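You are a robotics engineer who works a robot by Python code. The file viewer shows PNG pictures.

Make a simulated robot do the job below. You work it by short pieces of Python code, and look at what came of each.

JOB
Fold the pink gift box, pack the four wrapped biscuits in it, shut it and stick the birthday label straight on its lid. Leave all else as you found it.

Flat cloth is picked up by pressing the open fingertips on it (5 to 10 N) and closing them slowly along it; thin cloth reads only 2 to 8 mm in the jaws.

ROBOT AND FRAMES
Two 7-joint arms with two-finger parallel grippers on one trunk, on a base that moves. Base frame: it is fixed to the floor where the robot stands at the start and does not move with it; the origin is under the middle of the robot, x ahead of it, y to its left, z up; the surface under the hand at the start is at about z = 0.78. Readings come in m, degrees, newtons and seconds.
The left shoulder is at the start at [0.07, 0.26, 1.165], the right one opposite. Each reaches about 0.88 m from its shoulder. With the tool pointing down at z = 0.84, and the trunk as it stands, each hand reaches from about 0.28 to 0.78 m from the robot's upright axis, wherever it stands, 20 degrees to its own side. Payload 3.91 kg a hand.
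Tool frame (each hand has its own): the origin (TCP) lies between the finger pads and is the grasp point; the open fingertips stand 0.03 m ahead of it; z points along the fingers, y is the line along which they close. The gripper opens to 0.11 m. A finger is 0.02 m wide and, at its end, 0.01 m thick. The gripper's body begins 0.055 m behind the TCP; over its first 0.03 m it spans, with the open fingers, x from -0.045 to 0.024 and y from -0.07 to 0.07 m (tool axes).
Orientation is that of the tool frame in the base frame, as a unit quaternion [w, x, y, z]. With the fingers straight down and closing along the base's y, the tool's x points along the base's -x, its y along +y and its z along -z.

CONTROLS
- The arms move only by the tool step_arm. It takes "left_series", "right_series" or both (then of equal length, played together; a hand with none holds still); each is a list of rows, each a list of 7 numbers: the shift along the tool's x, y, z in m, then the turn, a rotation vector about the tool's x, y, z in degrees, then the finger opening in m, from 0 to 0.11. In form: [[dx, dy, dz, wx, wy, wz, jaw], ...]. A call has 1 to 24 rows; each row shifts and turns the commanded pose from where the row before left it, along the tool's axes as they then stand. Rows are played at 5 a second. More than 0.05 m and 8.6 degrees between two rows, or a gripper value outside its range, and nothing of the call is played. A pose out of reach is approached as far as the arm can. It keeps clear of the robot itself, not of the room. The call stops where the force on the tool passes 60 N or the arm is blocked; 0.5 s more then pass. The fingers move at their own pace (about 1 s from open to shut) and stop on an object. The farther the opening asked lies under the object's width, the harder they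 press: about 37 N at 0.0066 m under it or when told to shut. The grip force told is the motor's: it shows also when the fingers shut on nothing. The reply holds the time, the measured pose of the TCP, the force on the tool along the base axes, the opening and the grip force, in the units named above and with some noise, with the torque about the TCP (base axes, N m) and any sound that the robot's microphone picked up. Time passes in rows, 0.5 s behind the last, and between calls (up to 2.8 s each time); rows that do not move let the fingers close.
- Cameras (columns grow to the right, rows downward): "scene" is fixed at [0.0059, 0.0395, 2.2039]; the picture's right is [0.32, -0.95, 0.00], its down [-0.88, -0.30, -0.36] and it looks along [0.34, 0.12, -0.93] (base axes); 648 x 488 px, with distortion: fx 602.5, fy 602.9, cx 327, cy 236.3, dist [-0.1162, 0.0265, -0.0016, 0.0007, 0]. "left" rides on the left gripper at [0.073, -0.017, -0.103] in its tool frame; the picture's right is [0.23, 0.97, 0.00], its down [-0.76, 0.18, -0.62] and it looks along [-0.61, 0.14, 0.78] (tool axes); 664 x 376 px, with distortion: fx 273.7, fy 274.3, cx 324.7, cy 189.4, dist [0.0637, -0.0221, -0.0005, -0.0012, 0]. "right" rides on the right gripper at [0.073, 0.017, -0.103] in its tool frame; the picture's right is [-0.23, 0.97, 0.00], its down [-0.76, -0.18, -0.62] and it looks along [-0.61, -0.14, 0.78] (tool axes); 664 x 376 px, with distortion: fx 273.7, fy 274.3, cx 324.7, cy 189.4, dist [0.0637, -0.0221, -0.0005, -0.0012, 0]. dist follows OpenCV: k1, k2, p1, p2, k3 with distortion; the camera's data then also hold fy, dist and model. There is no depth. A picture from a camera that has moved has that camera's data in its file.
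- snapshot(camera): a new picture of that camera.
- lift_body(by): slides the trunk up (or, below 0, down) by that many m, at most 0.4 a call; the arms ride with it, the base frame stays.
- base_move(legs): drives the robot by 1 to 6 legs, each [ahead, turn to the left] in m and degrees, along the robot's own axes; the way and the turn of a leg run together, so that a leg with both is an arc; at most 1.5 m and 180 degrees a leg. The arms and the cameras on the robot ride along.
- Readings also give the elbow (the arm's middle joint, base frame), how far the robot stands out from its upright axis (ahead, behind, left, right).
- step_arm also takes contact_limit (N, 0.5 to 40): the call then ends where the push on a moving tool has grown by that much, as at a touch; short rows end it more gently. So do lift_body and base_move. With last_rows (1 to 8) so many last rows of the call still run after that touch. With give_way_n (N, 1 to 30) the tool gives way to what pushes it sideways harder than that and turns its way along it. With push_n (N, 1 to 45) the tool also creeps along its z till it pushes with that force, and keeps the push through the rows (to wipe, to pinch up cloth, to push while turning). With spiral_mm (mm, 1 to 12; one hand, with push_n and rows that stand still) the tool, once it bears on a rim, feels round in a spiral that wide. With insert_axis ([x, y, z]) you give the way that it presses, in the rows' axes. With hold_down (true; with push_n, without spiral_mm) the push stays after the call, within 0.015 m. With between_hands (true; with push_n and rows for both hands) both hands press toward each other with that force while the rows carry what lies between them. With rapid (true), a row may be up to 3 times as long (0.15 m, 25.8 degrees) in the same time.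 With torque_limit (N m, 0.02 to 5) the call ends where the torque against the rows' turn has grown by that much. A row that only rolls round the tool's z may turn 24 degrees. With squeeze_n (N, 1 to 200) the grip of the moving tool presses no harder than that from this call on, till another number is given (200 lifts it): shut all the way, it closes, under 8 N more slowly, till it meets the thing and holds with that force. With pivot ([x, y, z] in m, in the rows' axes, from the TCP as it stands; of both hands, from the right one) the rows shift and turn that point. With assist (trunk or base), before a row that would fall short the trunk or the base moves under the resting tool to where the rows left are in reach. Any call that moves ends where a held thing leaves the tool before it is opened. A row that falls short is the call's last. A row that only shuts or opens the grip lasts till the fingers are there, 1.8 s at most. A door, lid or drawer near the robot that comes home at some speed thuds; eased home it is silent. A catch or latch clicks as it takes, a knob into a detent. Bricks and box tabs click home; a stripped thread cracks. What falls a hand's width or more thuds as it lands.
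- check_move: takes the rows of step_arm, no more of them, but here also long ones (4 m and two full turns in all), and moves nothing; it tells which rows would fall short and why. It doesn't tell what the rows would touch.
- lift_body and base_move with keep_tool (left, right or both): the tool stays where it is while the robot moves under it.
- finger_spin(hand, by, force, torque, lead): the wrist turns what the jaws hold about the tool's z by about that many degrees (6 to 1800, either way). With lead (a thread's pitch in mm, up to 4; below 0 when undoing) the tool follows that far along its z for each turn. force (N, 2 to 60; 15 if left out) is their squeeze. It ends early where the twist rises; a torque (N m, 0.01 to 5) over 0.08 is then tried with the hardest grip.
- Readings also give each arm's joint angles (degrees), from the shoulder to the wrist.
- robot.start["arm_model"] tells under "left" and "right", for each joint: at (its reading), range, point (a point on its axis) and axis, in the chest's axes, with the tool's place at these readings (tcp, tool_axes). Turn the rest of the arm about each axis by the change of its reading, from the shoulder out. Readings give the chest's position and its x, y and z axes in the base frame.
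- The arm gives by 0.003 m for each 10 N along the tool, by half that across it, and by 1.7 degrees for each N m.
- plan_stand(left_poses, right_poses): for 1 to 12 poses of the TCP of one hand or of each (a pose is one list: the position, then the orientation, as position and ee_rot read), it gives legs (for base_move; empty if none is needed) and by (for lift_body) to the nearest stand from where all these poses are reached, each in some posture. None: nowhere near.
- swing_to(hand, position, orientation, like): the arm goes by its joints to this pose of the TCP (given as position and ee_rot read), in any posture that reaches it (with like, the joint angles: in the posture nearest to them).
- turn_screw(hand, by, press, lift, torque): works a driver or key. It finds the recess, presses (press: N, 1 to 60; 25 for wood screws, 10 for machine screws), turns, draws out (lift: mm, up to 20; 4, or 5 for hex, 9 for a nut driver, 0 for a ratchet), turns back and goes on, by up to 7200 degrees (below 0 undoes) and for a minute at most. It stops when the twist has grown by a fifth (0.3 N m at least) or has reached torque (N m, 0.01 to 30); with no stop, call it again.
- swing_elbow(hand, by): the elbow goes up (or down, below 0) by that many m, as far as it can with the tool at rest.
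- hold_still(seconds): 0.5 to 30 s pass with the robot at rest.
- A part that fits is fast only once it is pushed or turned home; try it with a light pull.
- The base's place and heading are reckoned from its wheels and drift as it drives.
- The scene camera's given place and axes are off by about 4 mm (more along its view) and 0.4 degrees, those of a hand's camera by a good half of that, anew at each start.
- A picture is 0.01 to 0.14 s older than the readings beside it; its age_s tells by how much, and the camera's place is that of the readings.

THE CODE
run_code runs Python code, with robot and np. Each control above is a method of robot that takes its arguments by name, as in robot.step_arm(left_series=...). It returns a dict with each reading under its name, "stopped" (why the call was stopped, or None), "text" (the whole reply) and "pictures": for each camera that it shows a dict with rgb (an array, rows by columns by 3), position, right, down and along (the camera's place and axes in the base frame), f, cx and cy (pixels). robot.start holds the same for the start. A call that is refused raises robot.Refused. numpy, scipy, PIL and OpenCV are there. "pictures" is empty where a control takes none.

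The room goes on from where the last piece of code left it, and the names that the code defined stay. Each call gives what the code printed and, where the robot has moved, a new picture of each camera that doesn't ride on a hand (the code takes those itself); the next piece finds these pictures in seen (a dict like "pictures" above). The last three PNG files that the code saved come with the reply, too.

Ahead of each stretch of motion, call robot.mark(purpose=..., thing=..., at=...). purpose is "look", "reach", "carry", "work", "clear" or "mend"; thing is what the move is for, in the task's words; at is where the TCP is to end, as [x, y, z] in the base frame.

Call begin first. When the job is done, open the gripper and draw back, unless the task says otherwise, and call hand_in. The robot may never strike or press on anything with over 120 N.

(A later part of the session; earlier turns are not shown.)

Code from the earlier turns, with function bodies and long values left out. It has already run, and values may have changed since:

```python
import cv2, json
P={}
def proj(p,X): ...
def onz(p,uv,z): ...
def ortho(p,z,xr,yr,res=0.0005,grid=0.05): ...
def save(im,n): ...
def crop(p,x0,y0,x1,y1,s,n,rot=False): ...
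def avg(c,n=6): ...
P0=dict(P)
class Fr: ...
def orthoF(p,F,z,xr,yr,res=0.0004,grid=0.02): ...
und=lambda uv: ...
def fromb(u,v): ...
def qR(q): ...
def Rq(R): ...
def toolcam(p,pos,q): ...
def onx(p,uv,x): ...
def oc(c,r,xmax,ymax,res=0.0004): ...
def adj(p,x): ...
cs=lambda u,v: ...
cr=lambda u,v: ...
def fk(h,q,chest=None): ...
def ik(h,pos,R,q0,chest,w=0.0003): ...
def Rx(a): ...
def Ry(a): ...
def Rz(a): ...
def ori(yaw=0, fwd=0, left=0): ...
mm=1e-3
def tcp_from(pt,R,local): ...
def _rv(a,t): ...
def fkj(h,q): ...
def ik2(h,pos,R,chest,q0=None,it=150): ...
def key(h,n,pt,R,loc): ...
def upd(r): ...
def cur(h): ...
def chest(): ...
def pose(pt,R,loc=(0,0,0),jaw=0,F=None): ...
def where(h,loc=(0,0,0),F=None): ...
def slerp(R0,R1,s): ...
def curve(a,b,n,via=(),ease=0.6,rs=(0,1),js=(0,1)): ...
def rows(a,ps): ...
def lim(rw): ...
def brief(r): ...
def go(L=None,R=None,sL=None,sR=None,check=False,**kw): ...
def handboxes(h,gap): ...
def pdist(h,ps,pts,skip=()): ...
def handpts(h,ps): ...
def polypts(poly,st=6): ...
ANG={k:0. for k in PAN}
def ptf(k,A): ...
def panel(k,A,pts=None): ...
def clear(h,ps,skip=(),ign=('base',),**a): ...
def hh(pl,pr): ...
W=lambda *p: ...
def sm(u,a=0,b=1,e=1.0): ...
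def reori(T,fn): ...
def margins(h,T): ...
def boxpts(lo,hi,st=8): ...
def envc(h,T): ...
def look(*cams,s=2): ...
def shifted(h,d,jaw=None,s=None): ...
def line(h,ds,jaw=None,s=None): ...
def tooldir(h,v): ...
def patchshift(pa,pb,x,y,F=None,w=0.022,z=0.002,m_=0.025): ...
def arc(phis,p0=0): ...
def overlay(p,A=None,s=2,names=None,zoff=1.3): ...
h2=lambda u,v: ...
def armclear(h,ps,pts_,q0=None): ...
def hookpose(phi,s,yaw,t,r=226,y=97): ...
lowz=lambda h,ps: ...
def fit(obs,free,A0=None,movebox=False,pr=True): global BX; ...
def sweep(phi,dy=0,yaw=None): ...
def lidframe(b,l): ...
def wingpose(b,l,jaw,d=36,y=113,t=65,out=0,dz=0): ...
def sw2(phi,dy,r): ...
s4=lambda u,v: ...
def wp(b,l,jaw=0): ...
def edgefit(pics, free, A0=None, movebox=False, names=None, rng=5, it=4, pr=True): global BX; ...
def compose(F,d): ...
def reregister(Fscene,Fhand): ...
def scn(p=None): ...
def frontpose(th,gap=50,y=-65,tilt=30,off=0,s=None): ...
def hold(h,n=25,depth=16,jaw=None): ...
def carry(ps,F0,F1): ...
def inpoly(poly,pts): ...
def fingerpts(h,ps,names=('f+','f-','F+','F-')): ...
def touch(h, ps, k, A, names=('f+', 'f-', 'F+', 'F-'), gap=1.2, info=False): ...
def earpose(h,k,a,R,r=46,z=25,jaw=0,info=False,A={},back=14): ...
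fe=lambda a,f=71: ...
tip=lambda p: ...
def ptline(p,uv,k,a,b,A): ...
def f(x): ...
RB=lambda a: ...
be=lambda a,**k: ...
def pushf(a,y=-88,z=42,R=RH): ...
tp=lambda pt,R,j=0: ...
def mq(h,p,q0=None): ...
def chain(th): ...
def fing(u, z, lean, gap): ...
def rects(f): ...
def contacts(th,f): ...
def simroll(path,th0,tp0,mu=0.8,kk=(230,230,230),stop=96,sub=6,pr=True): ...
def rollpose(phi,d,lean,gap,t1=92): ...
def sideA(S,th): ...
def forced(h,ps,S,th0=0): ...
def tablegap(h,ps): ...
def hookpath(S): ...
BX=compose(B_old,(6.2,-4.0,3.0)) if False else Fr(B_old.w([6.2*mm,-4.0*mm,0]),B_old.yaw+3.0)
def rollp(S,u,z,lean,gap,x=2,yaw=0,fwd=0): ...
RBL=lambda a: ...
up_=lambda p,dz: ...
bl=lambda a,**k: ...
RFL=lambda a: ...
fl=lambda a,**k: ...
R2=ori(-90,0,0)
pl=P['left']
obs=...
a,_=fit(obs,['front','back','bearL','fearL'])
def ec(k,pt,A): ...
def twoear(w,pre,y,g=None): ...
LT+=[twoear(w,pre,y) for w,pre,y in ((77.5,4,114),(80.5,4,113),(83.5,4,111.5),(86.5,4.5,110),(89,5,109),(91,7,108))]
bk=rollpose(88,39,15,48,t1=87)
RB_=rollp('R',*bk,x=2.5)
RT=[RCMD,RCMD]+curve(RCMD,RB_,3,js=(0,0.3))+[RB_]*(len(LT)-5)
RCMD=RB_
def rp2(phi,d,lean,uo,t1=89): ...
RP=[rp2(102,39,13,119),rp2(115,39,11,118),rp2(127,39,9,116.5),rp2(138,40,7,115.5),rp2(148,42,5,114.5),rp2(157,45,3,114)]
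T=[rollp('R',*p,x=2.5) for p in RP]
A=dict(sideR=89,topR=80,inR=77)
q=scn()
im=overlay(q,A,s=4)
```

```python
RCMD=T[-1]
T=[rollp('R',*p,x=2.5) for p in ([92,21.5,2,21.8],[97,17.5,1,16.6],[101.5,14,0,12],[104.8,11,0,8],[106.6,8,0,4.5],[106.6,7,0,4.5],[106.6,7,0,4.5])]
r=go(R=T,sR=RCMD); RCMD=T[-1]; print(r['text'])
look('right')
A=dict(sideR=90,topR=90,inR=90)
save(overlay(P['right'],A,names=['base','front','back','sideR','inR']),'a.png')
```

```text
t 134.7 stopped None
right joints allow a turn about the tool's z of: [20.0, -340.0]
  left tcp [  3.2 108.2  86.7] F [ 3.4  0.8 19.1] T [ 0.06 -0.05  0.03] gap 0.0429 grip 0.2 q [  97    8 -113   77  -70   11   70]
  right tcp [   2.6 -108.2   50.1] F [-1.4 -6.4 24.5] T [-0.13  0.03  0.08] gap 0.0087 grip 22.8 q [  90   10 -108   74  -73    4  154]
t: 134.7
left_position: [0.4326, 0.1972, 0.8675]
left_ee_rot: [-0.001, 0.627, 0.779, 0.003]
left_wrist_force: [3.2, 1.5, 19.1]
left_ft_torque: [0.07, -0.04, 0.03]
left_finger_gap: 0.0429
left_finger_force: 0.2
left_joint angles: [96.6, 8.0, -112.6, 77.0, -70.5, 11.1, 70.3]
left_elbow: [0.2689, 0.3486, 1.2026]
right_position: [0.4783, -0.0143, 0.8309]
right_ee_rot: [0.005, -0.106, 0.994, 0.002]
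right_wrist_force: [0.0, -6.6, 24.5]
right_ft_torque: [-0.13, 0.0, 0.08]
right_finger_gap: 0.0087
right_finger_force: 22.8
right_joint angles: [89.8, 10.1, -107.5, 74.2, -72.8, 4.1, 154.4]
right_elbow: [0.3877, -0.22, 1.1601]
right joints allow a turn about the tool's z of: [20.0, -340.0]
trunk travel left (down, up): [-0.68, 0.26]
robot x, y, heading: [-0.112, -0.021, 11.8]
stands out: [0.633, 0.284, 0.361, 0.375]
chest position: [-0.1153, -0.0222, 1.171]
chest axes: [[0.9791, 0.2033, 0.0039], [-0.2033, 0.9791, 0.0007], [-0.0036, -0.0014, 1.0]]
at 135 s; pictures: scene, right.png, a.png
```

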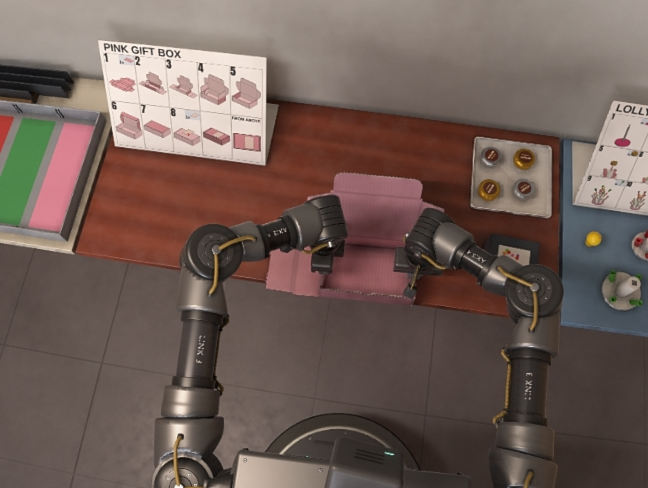

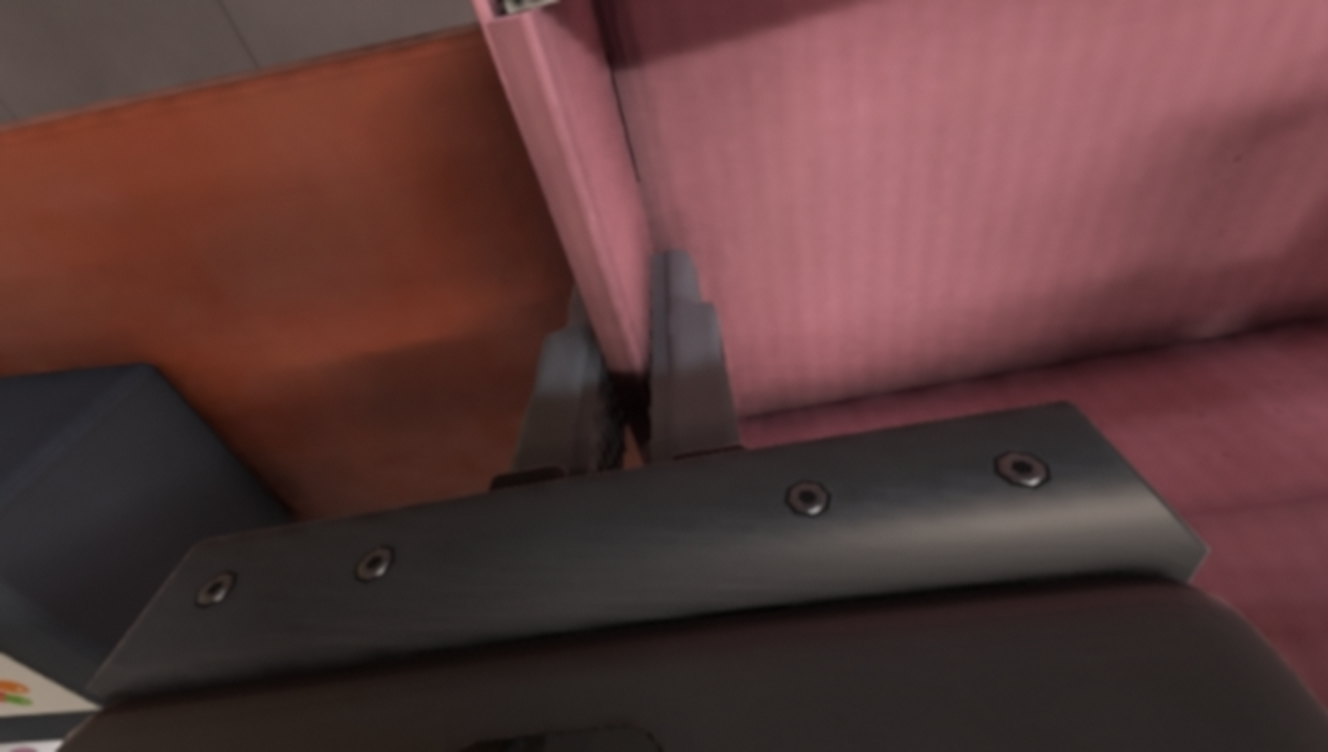

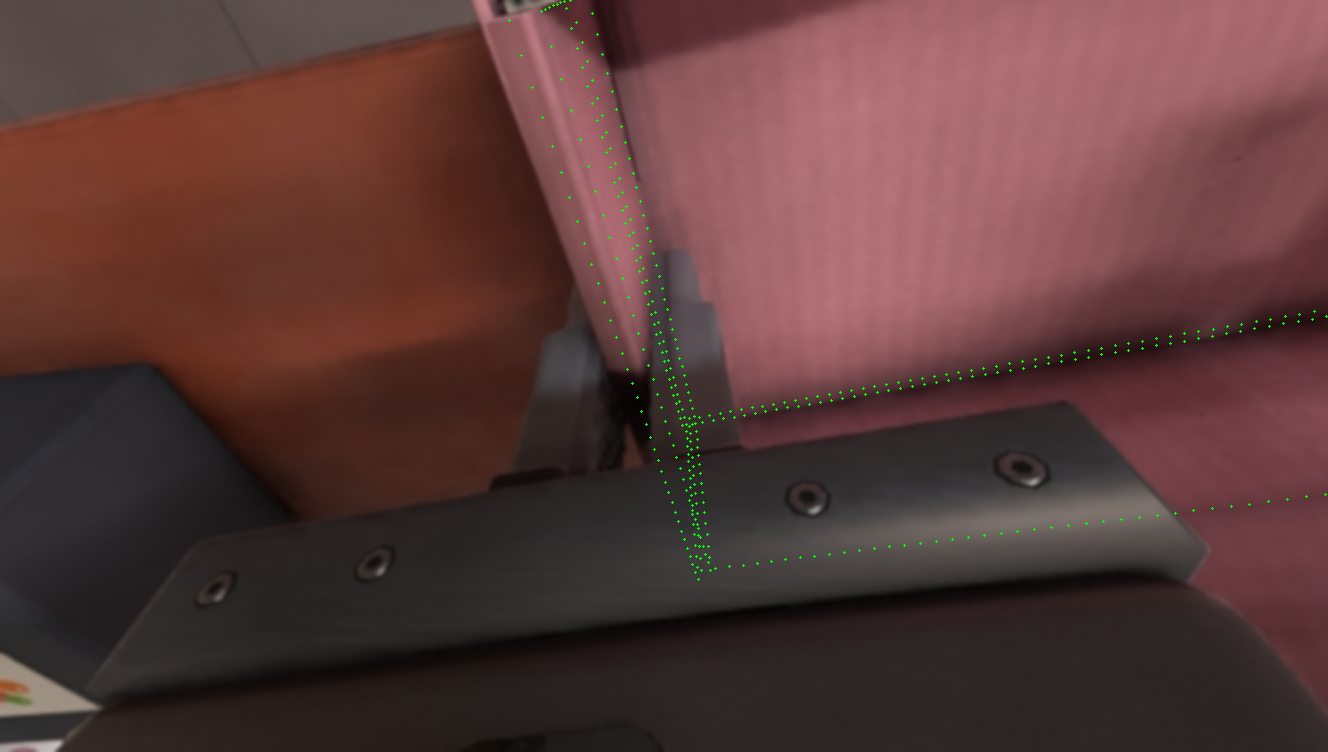

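```python
p=avg('right',10); P['right']=p
im=p['rgb'][0:150,225:375].astype(float); im=np.clip((im-20)*1.4,0,255).astype(np.uint8)
save(cv2.resize(im,None,fx=7,fy=7,interpolation=cv2.INTER_CUBIC),'a.png')
for nm,pt in (('slot in front',(-50,-104,2.4)),('slot in back',(-21,-104,2.4)),('slot out',(-21,-109,2.4)),('top out',(-66.5,-113.2,66)),('top in',(-65.5,-103.8,66))):
    print(nm,((proj(p,BX.w(np.array([pt])*mm))[0]-[225,0]+.5)*7).round(0))
print((BX.l(p['position'])*1000).round(0)); print([k for k in r.keys()])
```

```text
slot in front [581. 176.]
slot in back [684. 612.]
slot out [621. 628.]
top out [134.  36.]
top in [387.  -2.]
[-70. -91. 152.]
['stopped', 'text', 't', 'left_position', 'left_ee_rot', 'left_wrist_force', 'left_ft_torque', 'left_finger_gap', 'left_finger_force', 'left_joint angles', 'left_elbow', 'right_position', 'right_ee_rot', 'right_wrist_force', 'right_ft_torque', 'right_finger_gap', 'right_finger_force', 'right_joint angles', 'right_elbow', "right joints allow a turn about the tool's z of", 'trunk travel left (down, up)', 'robot x, y, heading', 'stands out', 'chest position', 'chest axes', 'pictures']
at 135 s; pictures: a.png
```

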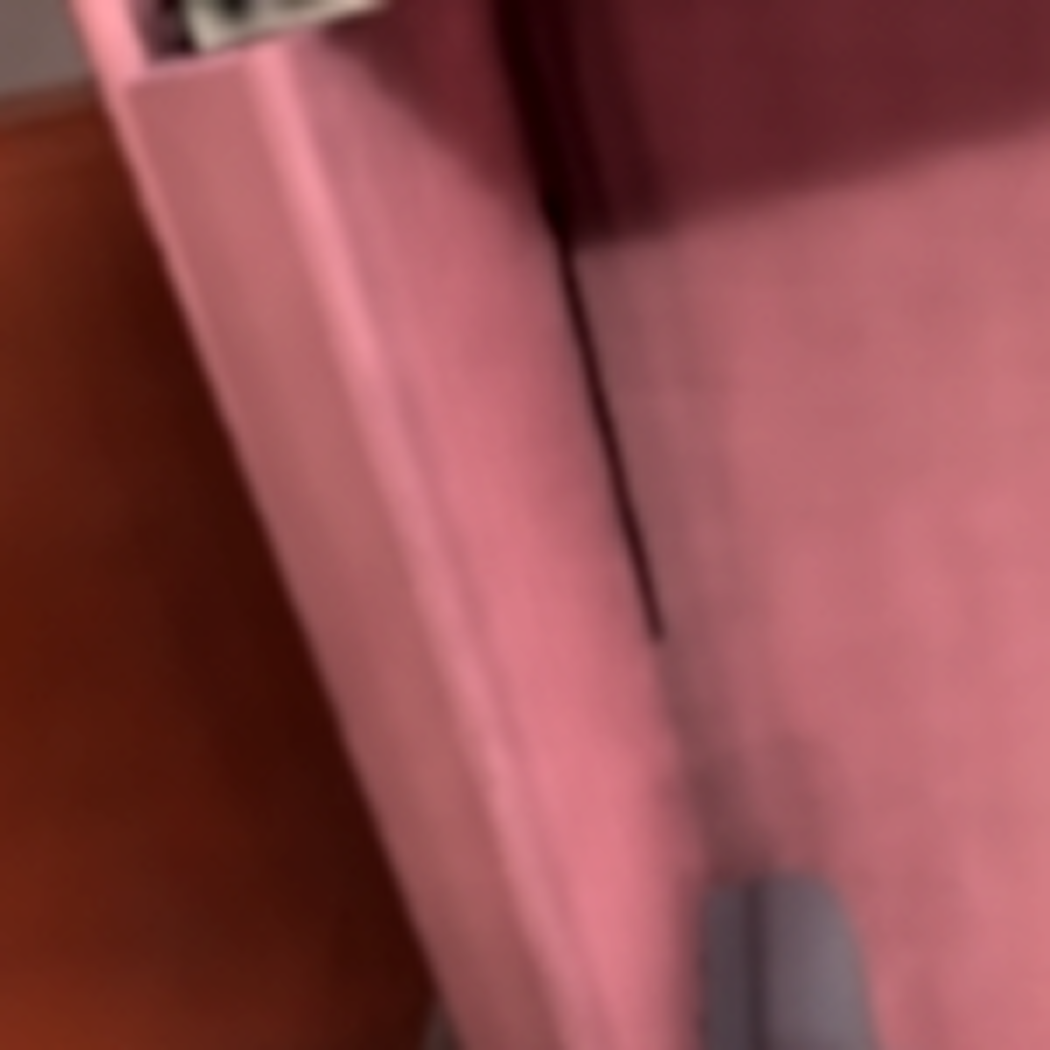

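```python
T=[rollp('R',106.6+du,7-dz,0,4.5,x=2.5) for du,dz in ((0.8,3),(1.5,6),(2,9),(2,11),(2,11))]
r=go(R=T,sR=RCMD); RCMD=T[-1]
def zoomR():
    p=avg('right',8); P['right']=p
    im=p['rgb'][0:150,225:375].astype(float); im=np.clip((im-20)*1.4,0,255).astype(np.uint8)
    save(cv2.resize(im,None,fx=7,fy=7,interpolation=cv2.INTER_CUBIC),'a.png')
zoomR()
```

```text
t 136.4 stopped None
right joints allow a turn about the tool's z of: [20.0, -340.0]
  left tcp [  3.1 108.2  86.8] F [ 3.2  0.1 18.2] T [ 0.05 -0.02  0.03] gap 0.0431 grip 0.1 q [  97    8 -113   77  -70   11   70]
  right tcp [   3.4 -108.6   38.7] F [-0.4 -4.6 23.6] T [-0.08 -0.    0.09] gap 0.0087 grip 23.1 q [  89   10 -108   73  -72    4  154]
at 136 s; pictures: scene, a.png
```

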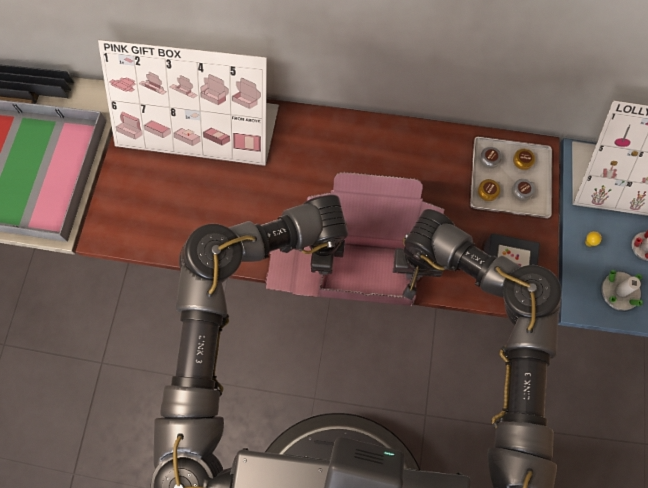

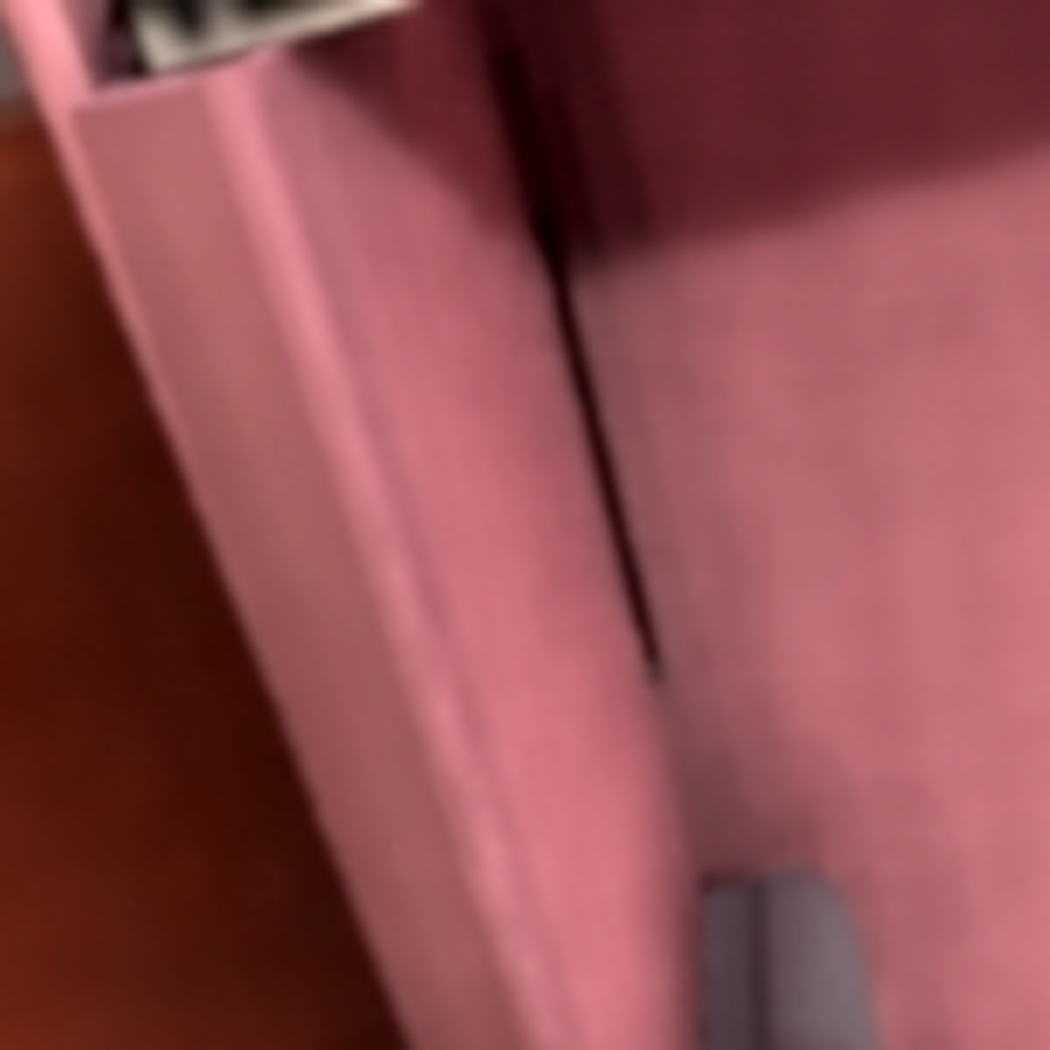

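```python
def seatp(S,f,x,z,gap,lean=-2.5,u=108.6):
    s=1 if S=='R' else -1
    return pose([x,-s*u,z],ori(0,f,s*lean),[0,0,30],gap)
palm=lambda p,lx=24:(BX.l(p[0]+p[1]@np.array([lx*mm,0,-.055]))*1000).round(1)
c=cur('right')
T=[seatp('R',f,3+30*f/38,9+6*f/38,11) for f in (4,11,18,25,32,38)]
for p in T: print(tip(p),palm(p),lowz('right',p),hh(cur('left'),p),clear('right',p,skip=('f+','f-','F+','F-'),sideR=90,topR=48,inR=132))
print(margins('right',T),envc('right',T)); r=go(R=T,check=True)
# where is the palm's near edge really? the body's silhouette edge in the hand picture
p=P['right']
for uv in [(200,541),(640,470),(1070,403)]:
    d=(onz(p,h2(*uv),0.5)[0]-p['position']); d=c[1].T@d; o=c[1].T@(p['position']-c[0])
    print([ (z,((o+d*(z*mm-o[2])/d[2])*1000).round(1)[:2]) for z in (-55,-58,-62)])
```

```text
[   6. -109.   10.] [ -23.7 -105.    92.7] 8.3 (np.float64(100.3), 'body') [(23.1, 'body', 'topR'), (23.1, 'body', 'inR')]
[  12. -109.   11.] [ -28.1 -105.2   89.5] 8.2 (np.float64(100.1), 'body') [(19.9, 'body', 'topR'), (19.9, 'body', 'inR')]
[  17. -109.   12.] [ -31.9 -105.4   85.2] 8.1 (np.float64(100.1), 'body') [(15.6, 'body', 'topR'), (15.6, 'body', 'inR')]
[  23. -109.   13.] [ -34.9 -105.7   79.8] 8.1 (np.float64(100.2), 'body') [(10.2, 'body', 'topR'), (10.2, 'body', 'inR')]
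[  28. -109.   14.] [ -37.1 -106.    73.4] 8.1 (np.float64(100.3), 'body') [(3.7, 'body', 'topR'), (3.8, 'body', 'inR')]
[  33. -109.   15.] [ -38.2 -106.3   67.2] 8.2 (np.float64(100.6), 'body') [(-1.0, 'body', 'topR'), (-0.9, 'body', 'inR')]
([13, 10, 7, 6, 5, 6], array([  79.,   17., -100.,   97.,  -72.,  -50.,  165.])) (102.4, 'disp', 5)
right_series 6 (np.float64(0.0024), np.float64(7.0))
every row is in reach
[(-55, array([ 21.2, -61.4])), (-58, array([ 24.4, -56.6])), (-62, array([ 28.7, -50.2]))]
[(-55, array([20.8,  3.6])), (-58, array([24. ,  4.4])), (-62, array([28.3,  5.5]))]
[(-55, array([20.8, 55.1])), (-58, array([24. , 52.8])), (-62, array([28.3, 49.7]))]
at 136 s; pictures: scene
```

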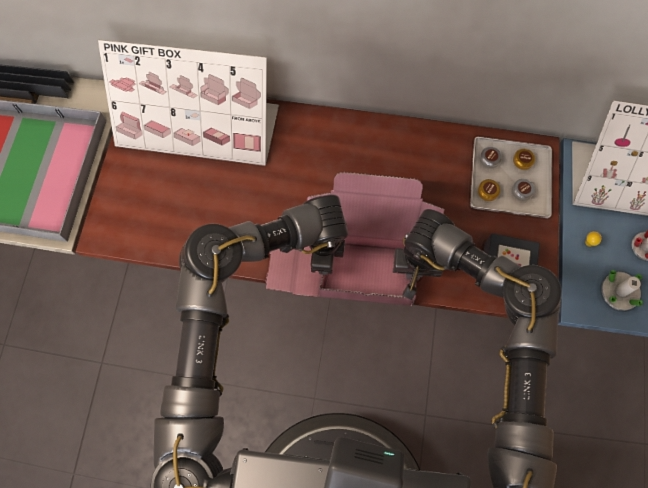

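```python
sR=up_(RCMD,2.8)
def seatp(S,f,x,zpalm,gap,lean=-2.5,u=110.3,zt=None):
    s=1 if S=='R' else -1; a=np.radians(f)
    z=zpalm-(88*np.cos(a)-24*np.sin(a)) if zt is None else zt
    return pose([x,-s*u,z],ori(0,f,s*lean),[0,0,30],gap)
T=[rollp('R',106.8,9,0,4.5,x=3)]+[seatp('R',f,3+33*f/42,0,11.4,zt=zt,lean=l) for f,zt,l in ((3,11,-1),(10,13,-2.5),(17.5,15,-2.5),(25,17,-2.5),(32,19.5,-2.5),(38,22,-2.5),(42,24,-2.5))]
T+=[seatp('R',42,36,zp,11.4) for zp in (69,65,61,57,55,55)]
for p in T: print(tip(p),palm(p),lowz('right',p))
r=go(R=T,sR=sR,check=True)
if 'short' not in r['text']:
    robot.mark(purpose='work',thing='pink gift box right inner wall (press its top down, tabs into slots)',at=[float(v) for v in seatp('R',42,36,66,11.4)[0]])
    r=go(R=T,sR=sR); RCMD=T[-1]; print(palm(cur('right')),tip(cur('right'))); look('right')
```

```text
[   3. -109.    9.] [ -21. -109.   94.] 9.0
[   5. -110.   11.] [ -23.1 -108.8   94.6] 10.2
[  11. -110.   13.] [ -27.5 -106.8   92.5] 10.6
[  17. -110.   15.] [ -31.7 -107.1   88.8] 11.4
[  23. -110.   17.] [ -35.  -107.4   83.8] 12.1
[  28. -110.   19.] [ -37.3 -107.7   78.8] 13.6
[  33. -110.   22.] [ -38.4 -108.    74.2] 15.2
[  36. -110.   24.] [ -38.7 -108.2   71.1] 16.7
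[  36. -110.   20.] [ -38.7 -108.2   66.7] 12.3
[  36. -110.   16.] [ -38.7 -108.2   62.7] 8.3
[  36. -110.   12.] [ -38.7 -108.2   58.7] 4.3
[  36. -110.    8.] [ -38.7 -108.2   54.7] 0.3
[  36. -110.    6.] [ -38.7 -108.2   52.7] -1.7
[  36. -110.    6.] [ -38.7 -108.2   52.7] -1.7
right_series 14 (np.float64(0.0104), np.float64(7.5))
every row is in reach
t 139.3 stopped None
right joints allow a turn about the tool's z of: [220.0, -360.0]
  left tcp [  3.2 107.8  86.9] F [ 2.6  0.1 18. ] T [-0.02  0.02  0.01] gap 0.0434 grip 0.1 q [  97    8 -114   78  -69   11   71]
  right tcp [  15.5 -107.8   39.4] F [-1.  -1.8 27.5] T [ 0.08  1.24 -0.05] gap 0.0128 grip 4.6 q [  79   17 -102   98  -69  -53  166]
[ -38.7 -106.6   65.2] [  35. -109.   17.]
at 139 s; pictures: scene, right.png
```

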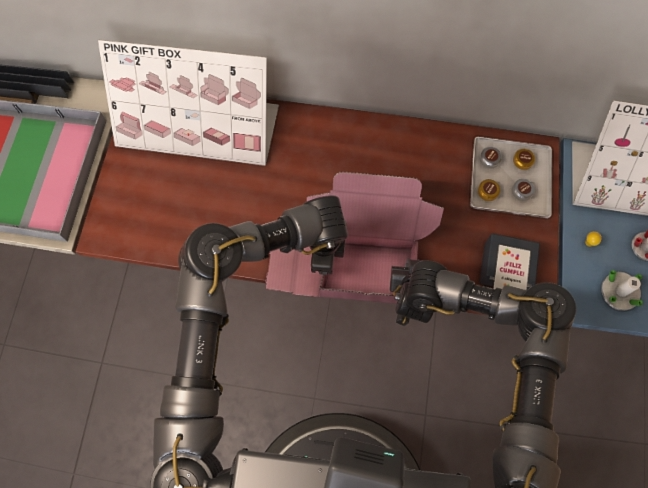

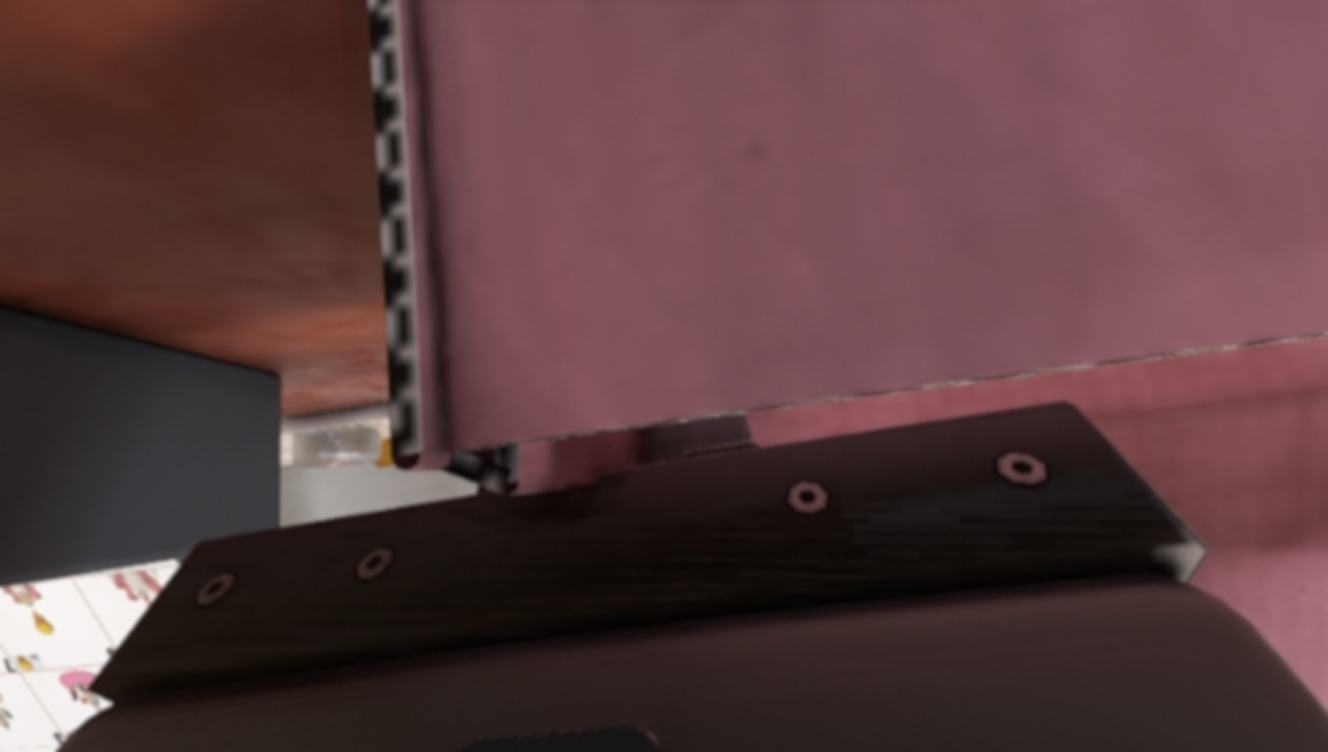

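```python
T=[seatp('R',42,36,54,8,lean=-3.2,u=110.8),seatp('R',42,36,53,8,lean=-4,u=111.3),seatp('R',42,36,53,8,lean=-4,u=111.3),seatp('R',42,36,53,8,lean=-4,u=111.3)]
r=go(R=T,sR=RCMD); RCMD=T[-1]; print(palm(cur('right')),where('right',(0,0,30))); look('right')
```

```text
t 140.3 stopped None
right joints allow a turn about the tool's z of: [220.0, -360.0]
  left tcp [  3.1 107.7  87. ] F [ 2.2  0.7 18. ] T [0.01 0.02 0.04] gap 0.0434 grip 0.0 q [  97    8 -114   77  -69   11   71]
  right tcp [  16.2 -108.9   37.9] F [-1.4 -5.6 31.7] T [0.55 1.3  0.14] gap 0.0108 grip 14.5 q [  79   17 -102   98  -70  -53  166]
[ -37.9 -107.5   63.8] [  35.8 -110.    15.2]
at 140 s; pictures: scene, right.png
```

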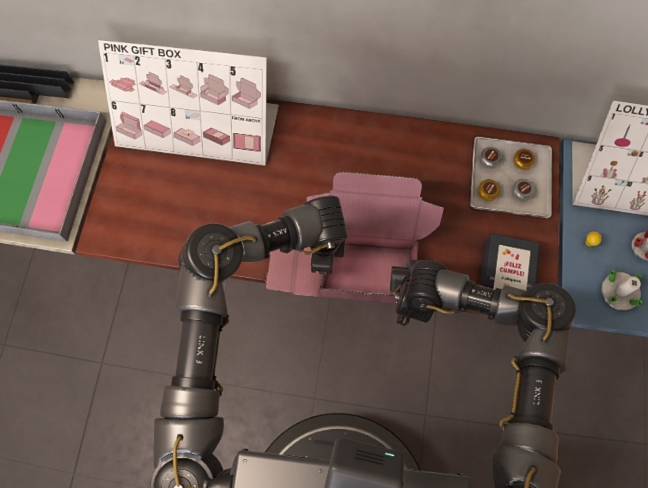

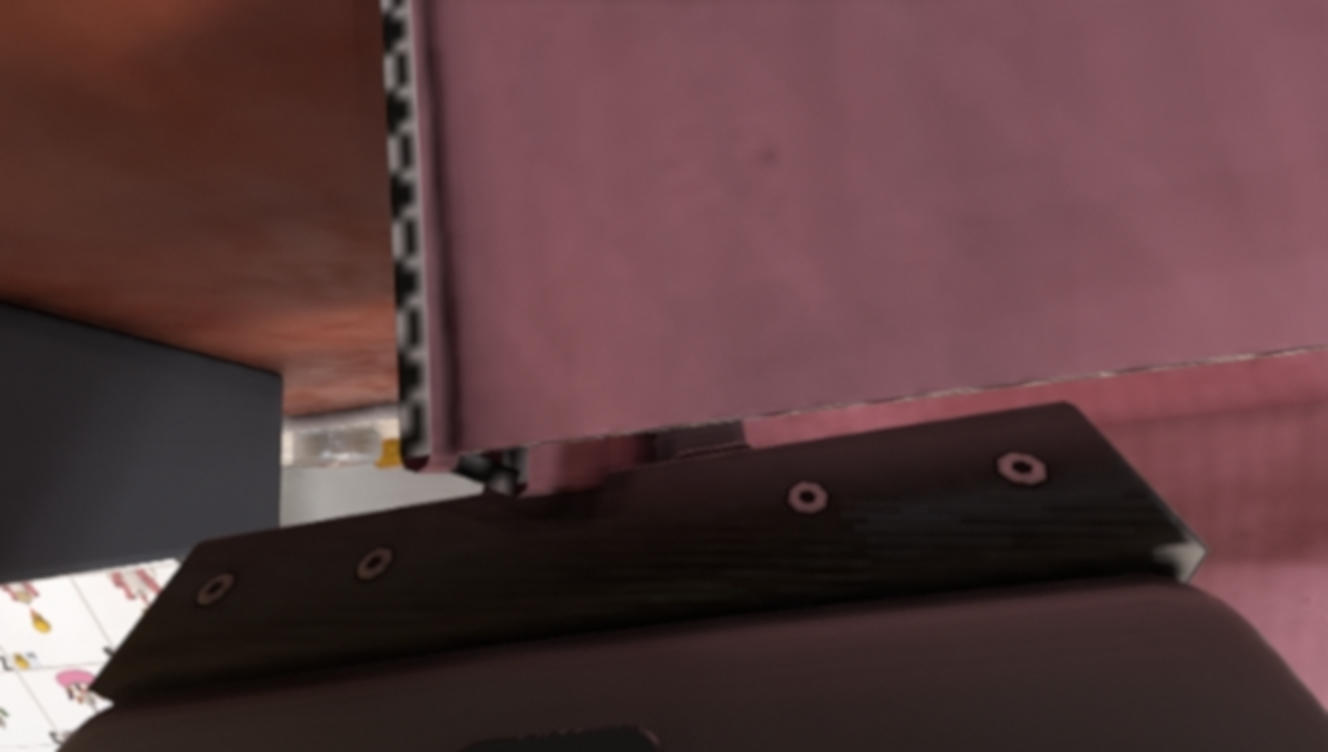

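```python
p=avg('right',12); P['right']=p
def gam(im,g=0.55): return (255*(im/255.)**g).astype(np.uint8)
save(cv2.resize(gam(p['rgb'][170:270,170:390]),None,fx=6,fy=6,interpolation=cv2.INTER_CUBIC),'a.png')
print((BX.l(p['position'])*1000).round(1))
def onx(p,uv,x):
    a=BX.l(p['position'])*1000; b=BX.l(onz(p,uv,p['position'][2]-0.1))[0]*1000; d=b-a
    if d[0]<0: d=-d
    return (a+d*(x-a[0])/d[0])
def planeX(p,x,yr,zr,res=0.05):
    ys=np.arange(yr[1],yr[0],-res); zs=np.arange(zr[1],zr[0],-res); Z,Y=np.meshgrid(zs,ys,indexing='ij')
    uv=proj(p,BX.w(np.c_[np.full(Y.size,x),Y.ravel(),Z.ravel()]*mm)).reshape(*Y.shape,2).astype(np.float32)
    im=gam(cv2.remap(p['rgb'],uv[...,0],uv[...,1],cv2.INTER_CUBIC)).copy()
    for y in np.arange(np.ceil(yr[0]/2)*2,yr[1],2):
        for z in np.arange(np.ceil(zr[0]/2)*2,zr[1],2): cv2.circle(im,(int((yr[1]-y)/res),int((zr[1]-z)/res)),1,(0,255,255),-1)
        if y%4==0: cv2.putText(im,f'{y:.0f}',(int((yr[1]-y)/res)-14,12),0,0.4,(0,255,255),1)
    for z in np.arange(np.ceil(zr[0]/2)*2,zr[1],2): cv2.putText(im,f'{z:.0f}',(2,int((zr[1]-z)/res)+4),0,0.4,(0,255,255),1)
    return im
save(planeX(p,-66,(-124,-84),(46,76),0.04),'b.png')
```

```text
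[-107.5  -89.    69.5]
at 140 s; pictures: a.png, b.png
```

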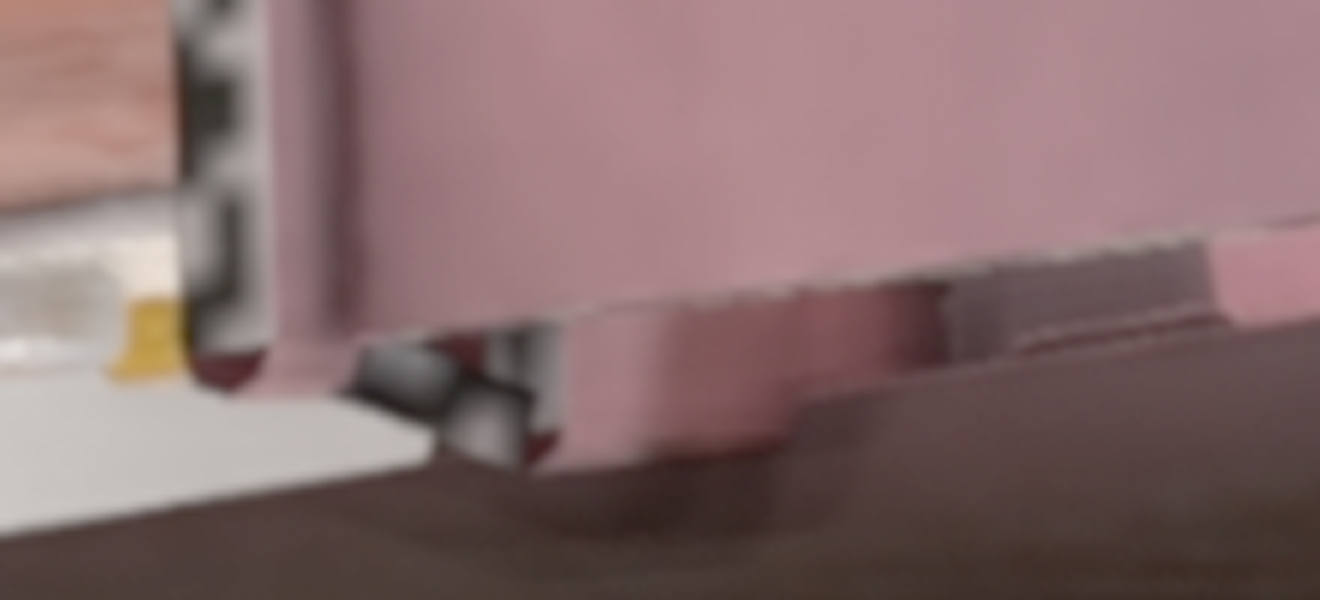

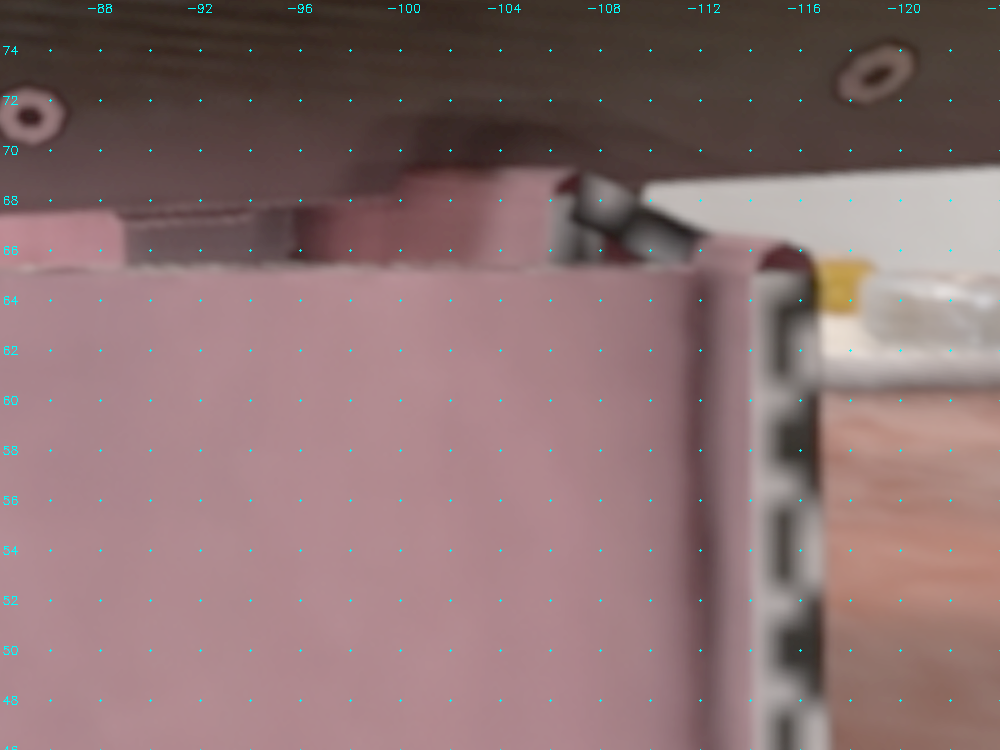

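```python
T=[seatp('R',42,36,zp,8,lean=-4,u=111.3) for zp in (50.5,48,47,47)]
r=go(R=T,sR=RCMD); RCMD=T[-1]; print(palm(cur('right')),where('right',(0,0,30)))
p=avg('right',10); P['right']=p; save(planeX(p,-66,(-124,-84),(46,76),0.04),'b.png')
```

```text
t 141.3 stopped None
right joints allow a turn about the tool's z of: [220.0, -360.0]
  left tcp [  3.  107.8  87. ] F [ 5.3 -0.4 16.3] T [ 0.04 -0.02  0.06] gap 0.0434 grip 0.0 q [  97    8 -114   77  -69   11   71]
  right tcp [  14.1 -108.2   37.2] F [-1.8 -8.2 42.5] T [0.54 1.58 0.25] gap 0.0108 grip 14.6 q [  79   17 -102   98  -70  -52  165]
[ -39.9 -106.9   63.3] [  33.6 -109.3   14.4]
at 141 s; pictures: scene, b.png
```

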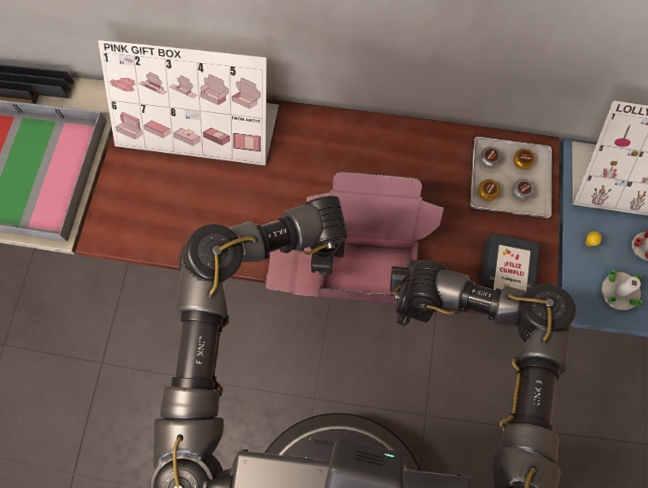

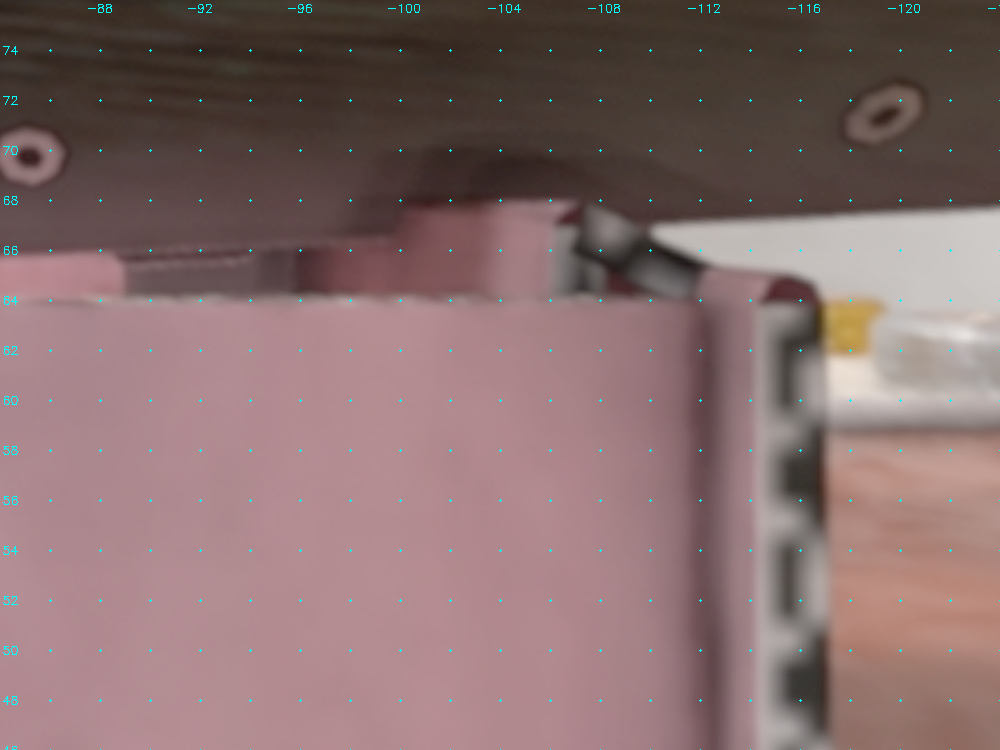

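```python
T=[seatp('R',42,36,zp,g,lean=-4,u=u) for zp,g,u in ((55,8,111.8),(61,4.5,112.3),(61,4.5,112.6),(61,4.5,112.6),(57,4.5,112.6),(52,4.5,112.6),(49,4.5,112.6),(49,4.5,112.6))]
r=go(R=T,sR=RCMD); RCMD=T[-1]; print(palm(cur('right')),where('right',(0,0,30)))
p=avg('right',10); P['right']=p; save(planeX(p,-66,(-124,-84),(46,76),0.04),'b.png')
```

```text
t 143.0 stopped None
right joints allow a turn about the tool's z of: [220.0, -360.0]
  left tcp [  3.1 107.8  87. ] F [ 3.7  0.4 16.4] T [ 0.01 -0.01  0.01] gap 0.0434 grip 0.2 q [  97    8 -114   77  -69   11   71]
  right tcp [  14.1 -108.2   37.3] F [-1.7 -5.3 40.8] T [0.58 1.75 0.19] gap 0.0108 grip 15.3 q [  78   17 -101   98  -70  -53  165]
[ -39.8 -106.9   63.6] [  33.6 -109.4   14.5]
at 143 s; pictures: scene, b.png
```

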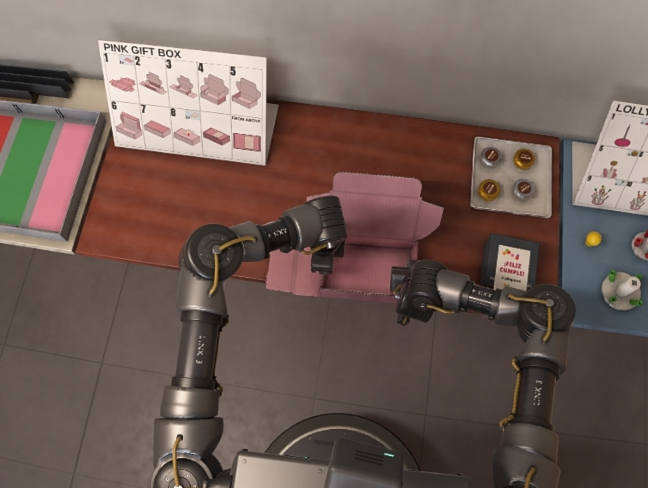

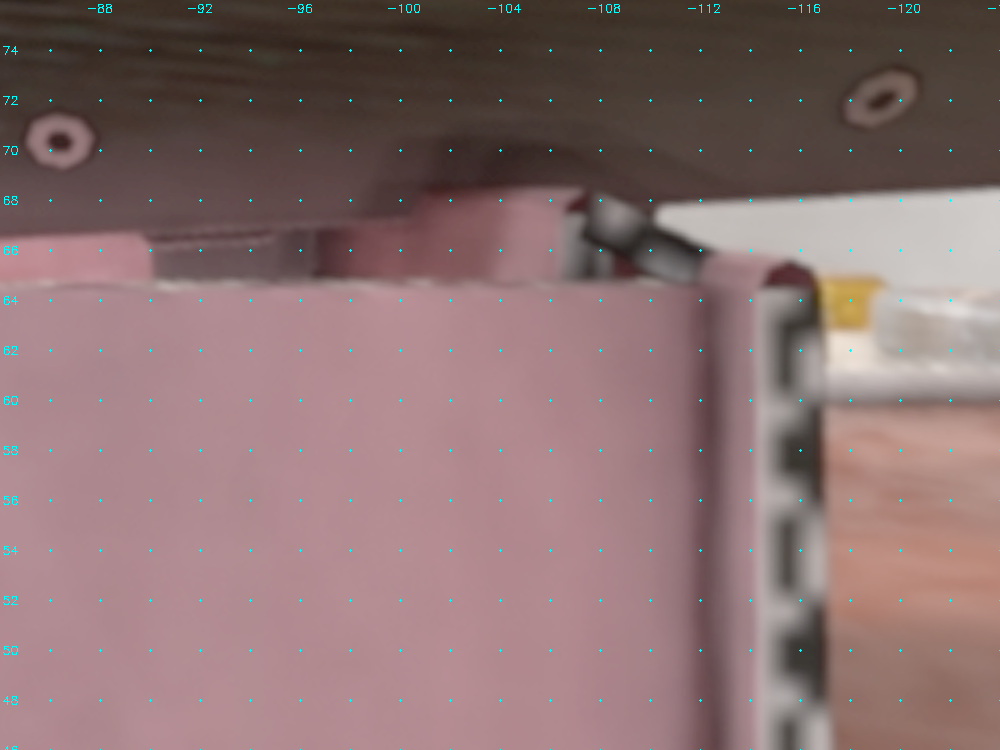

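```python
pl=avg('left',14); P['left']=pl
im=orthoF(pl,BX,0.0016,(-0.08,0.09),(0.095,0.215),res=0.00015,grid=0).astype(float)
g=im.mean(2); g=g-cv2.GaussianBlur(g,(0,0),25); g=np.clip(128+g*12,0,255).astype(np.uint8)
out=np.hstack([im.astype(np.uint8),np.dstack([g]*3)])
for y in range(100,215,10): 
    for o in (0,im.shape[1]): cv2.putText(out,str(y),(o+int((215-y)/.15)-12,14),0,0.45,(0,255,255),1); cv2.line(out,(o+int((215-y)/.15),18),(o+int((215-y)/.15),30),(0,255,255),1)
save(out,'a.png')
print(type(P0),list(P0.keys()) if isinstance(P0,dict) else '')
for k in ('left','right'):
    if k in P0: save(P0[k]['rgb'],k+'0.png')
```

```text
<class 'dict'> ['scene', 'left', 'right']
at 143 s; pictures: a.png, left0.png, right0.png
```

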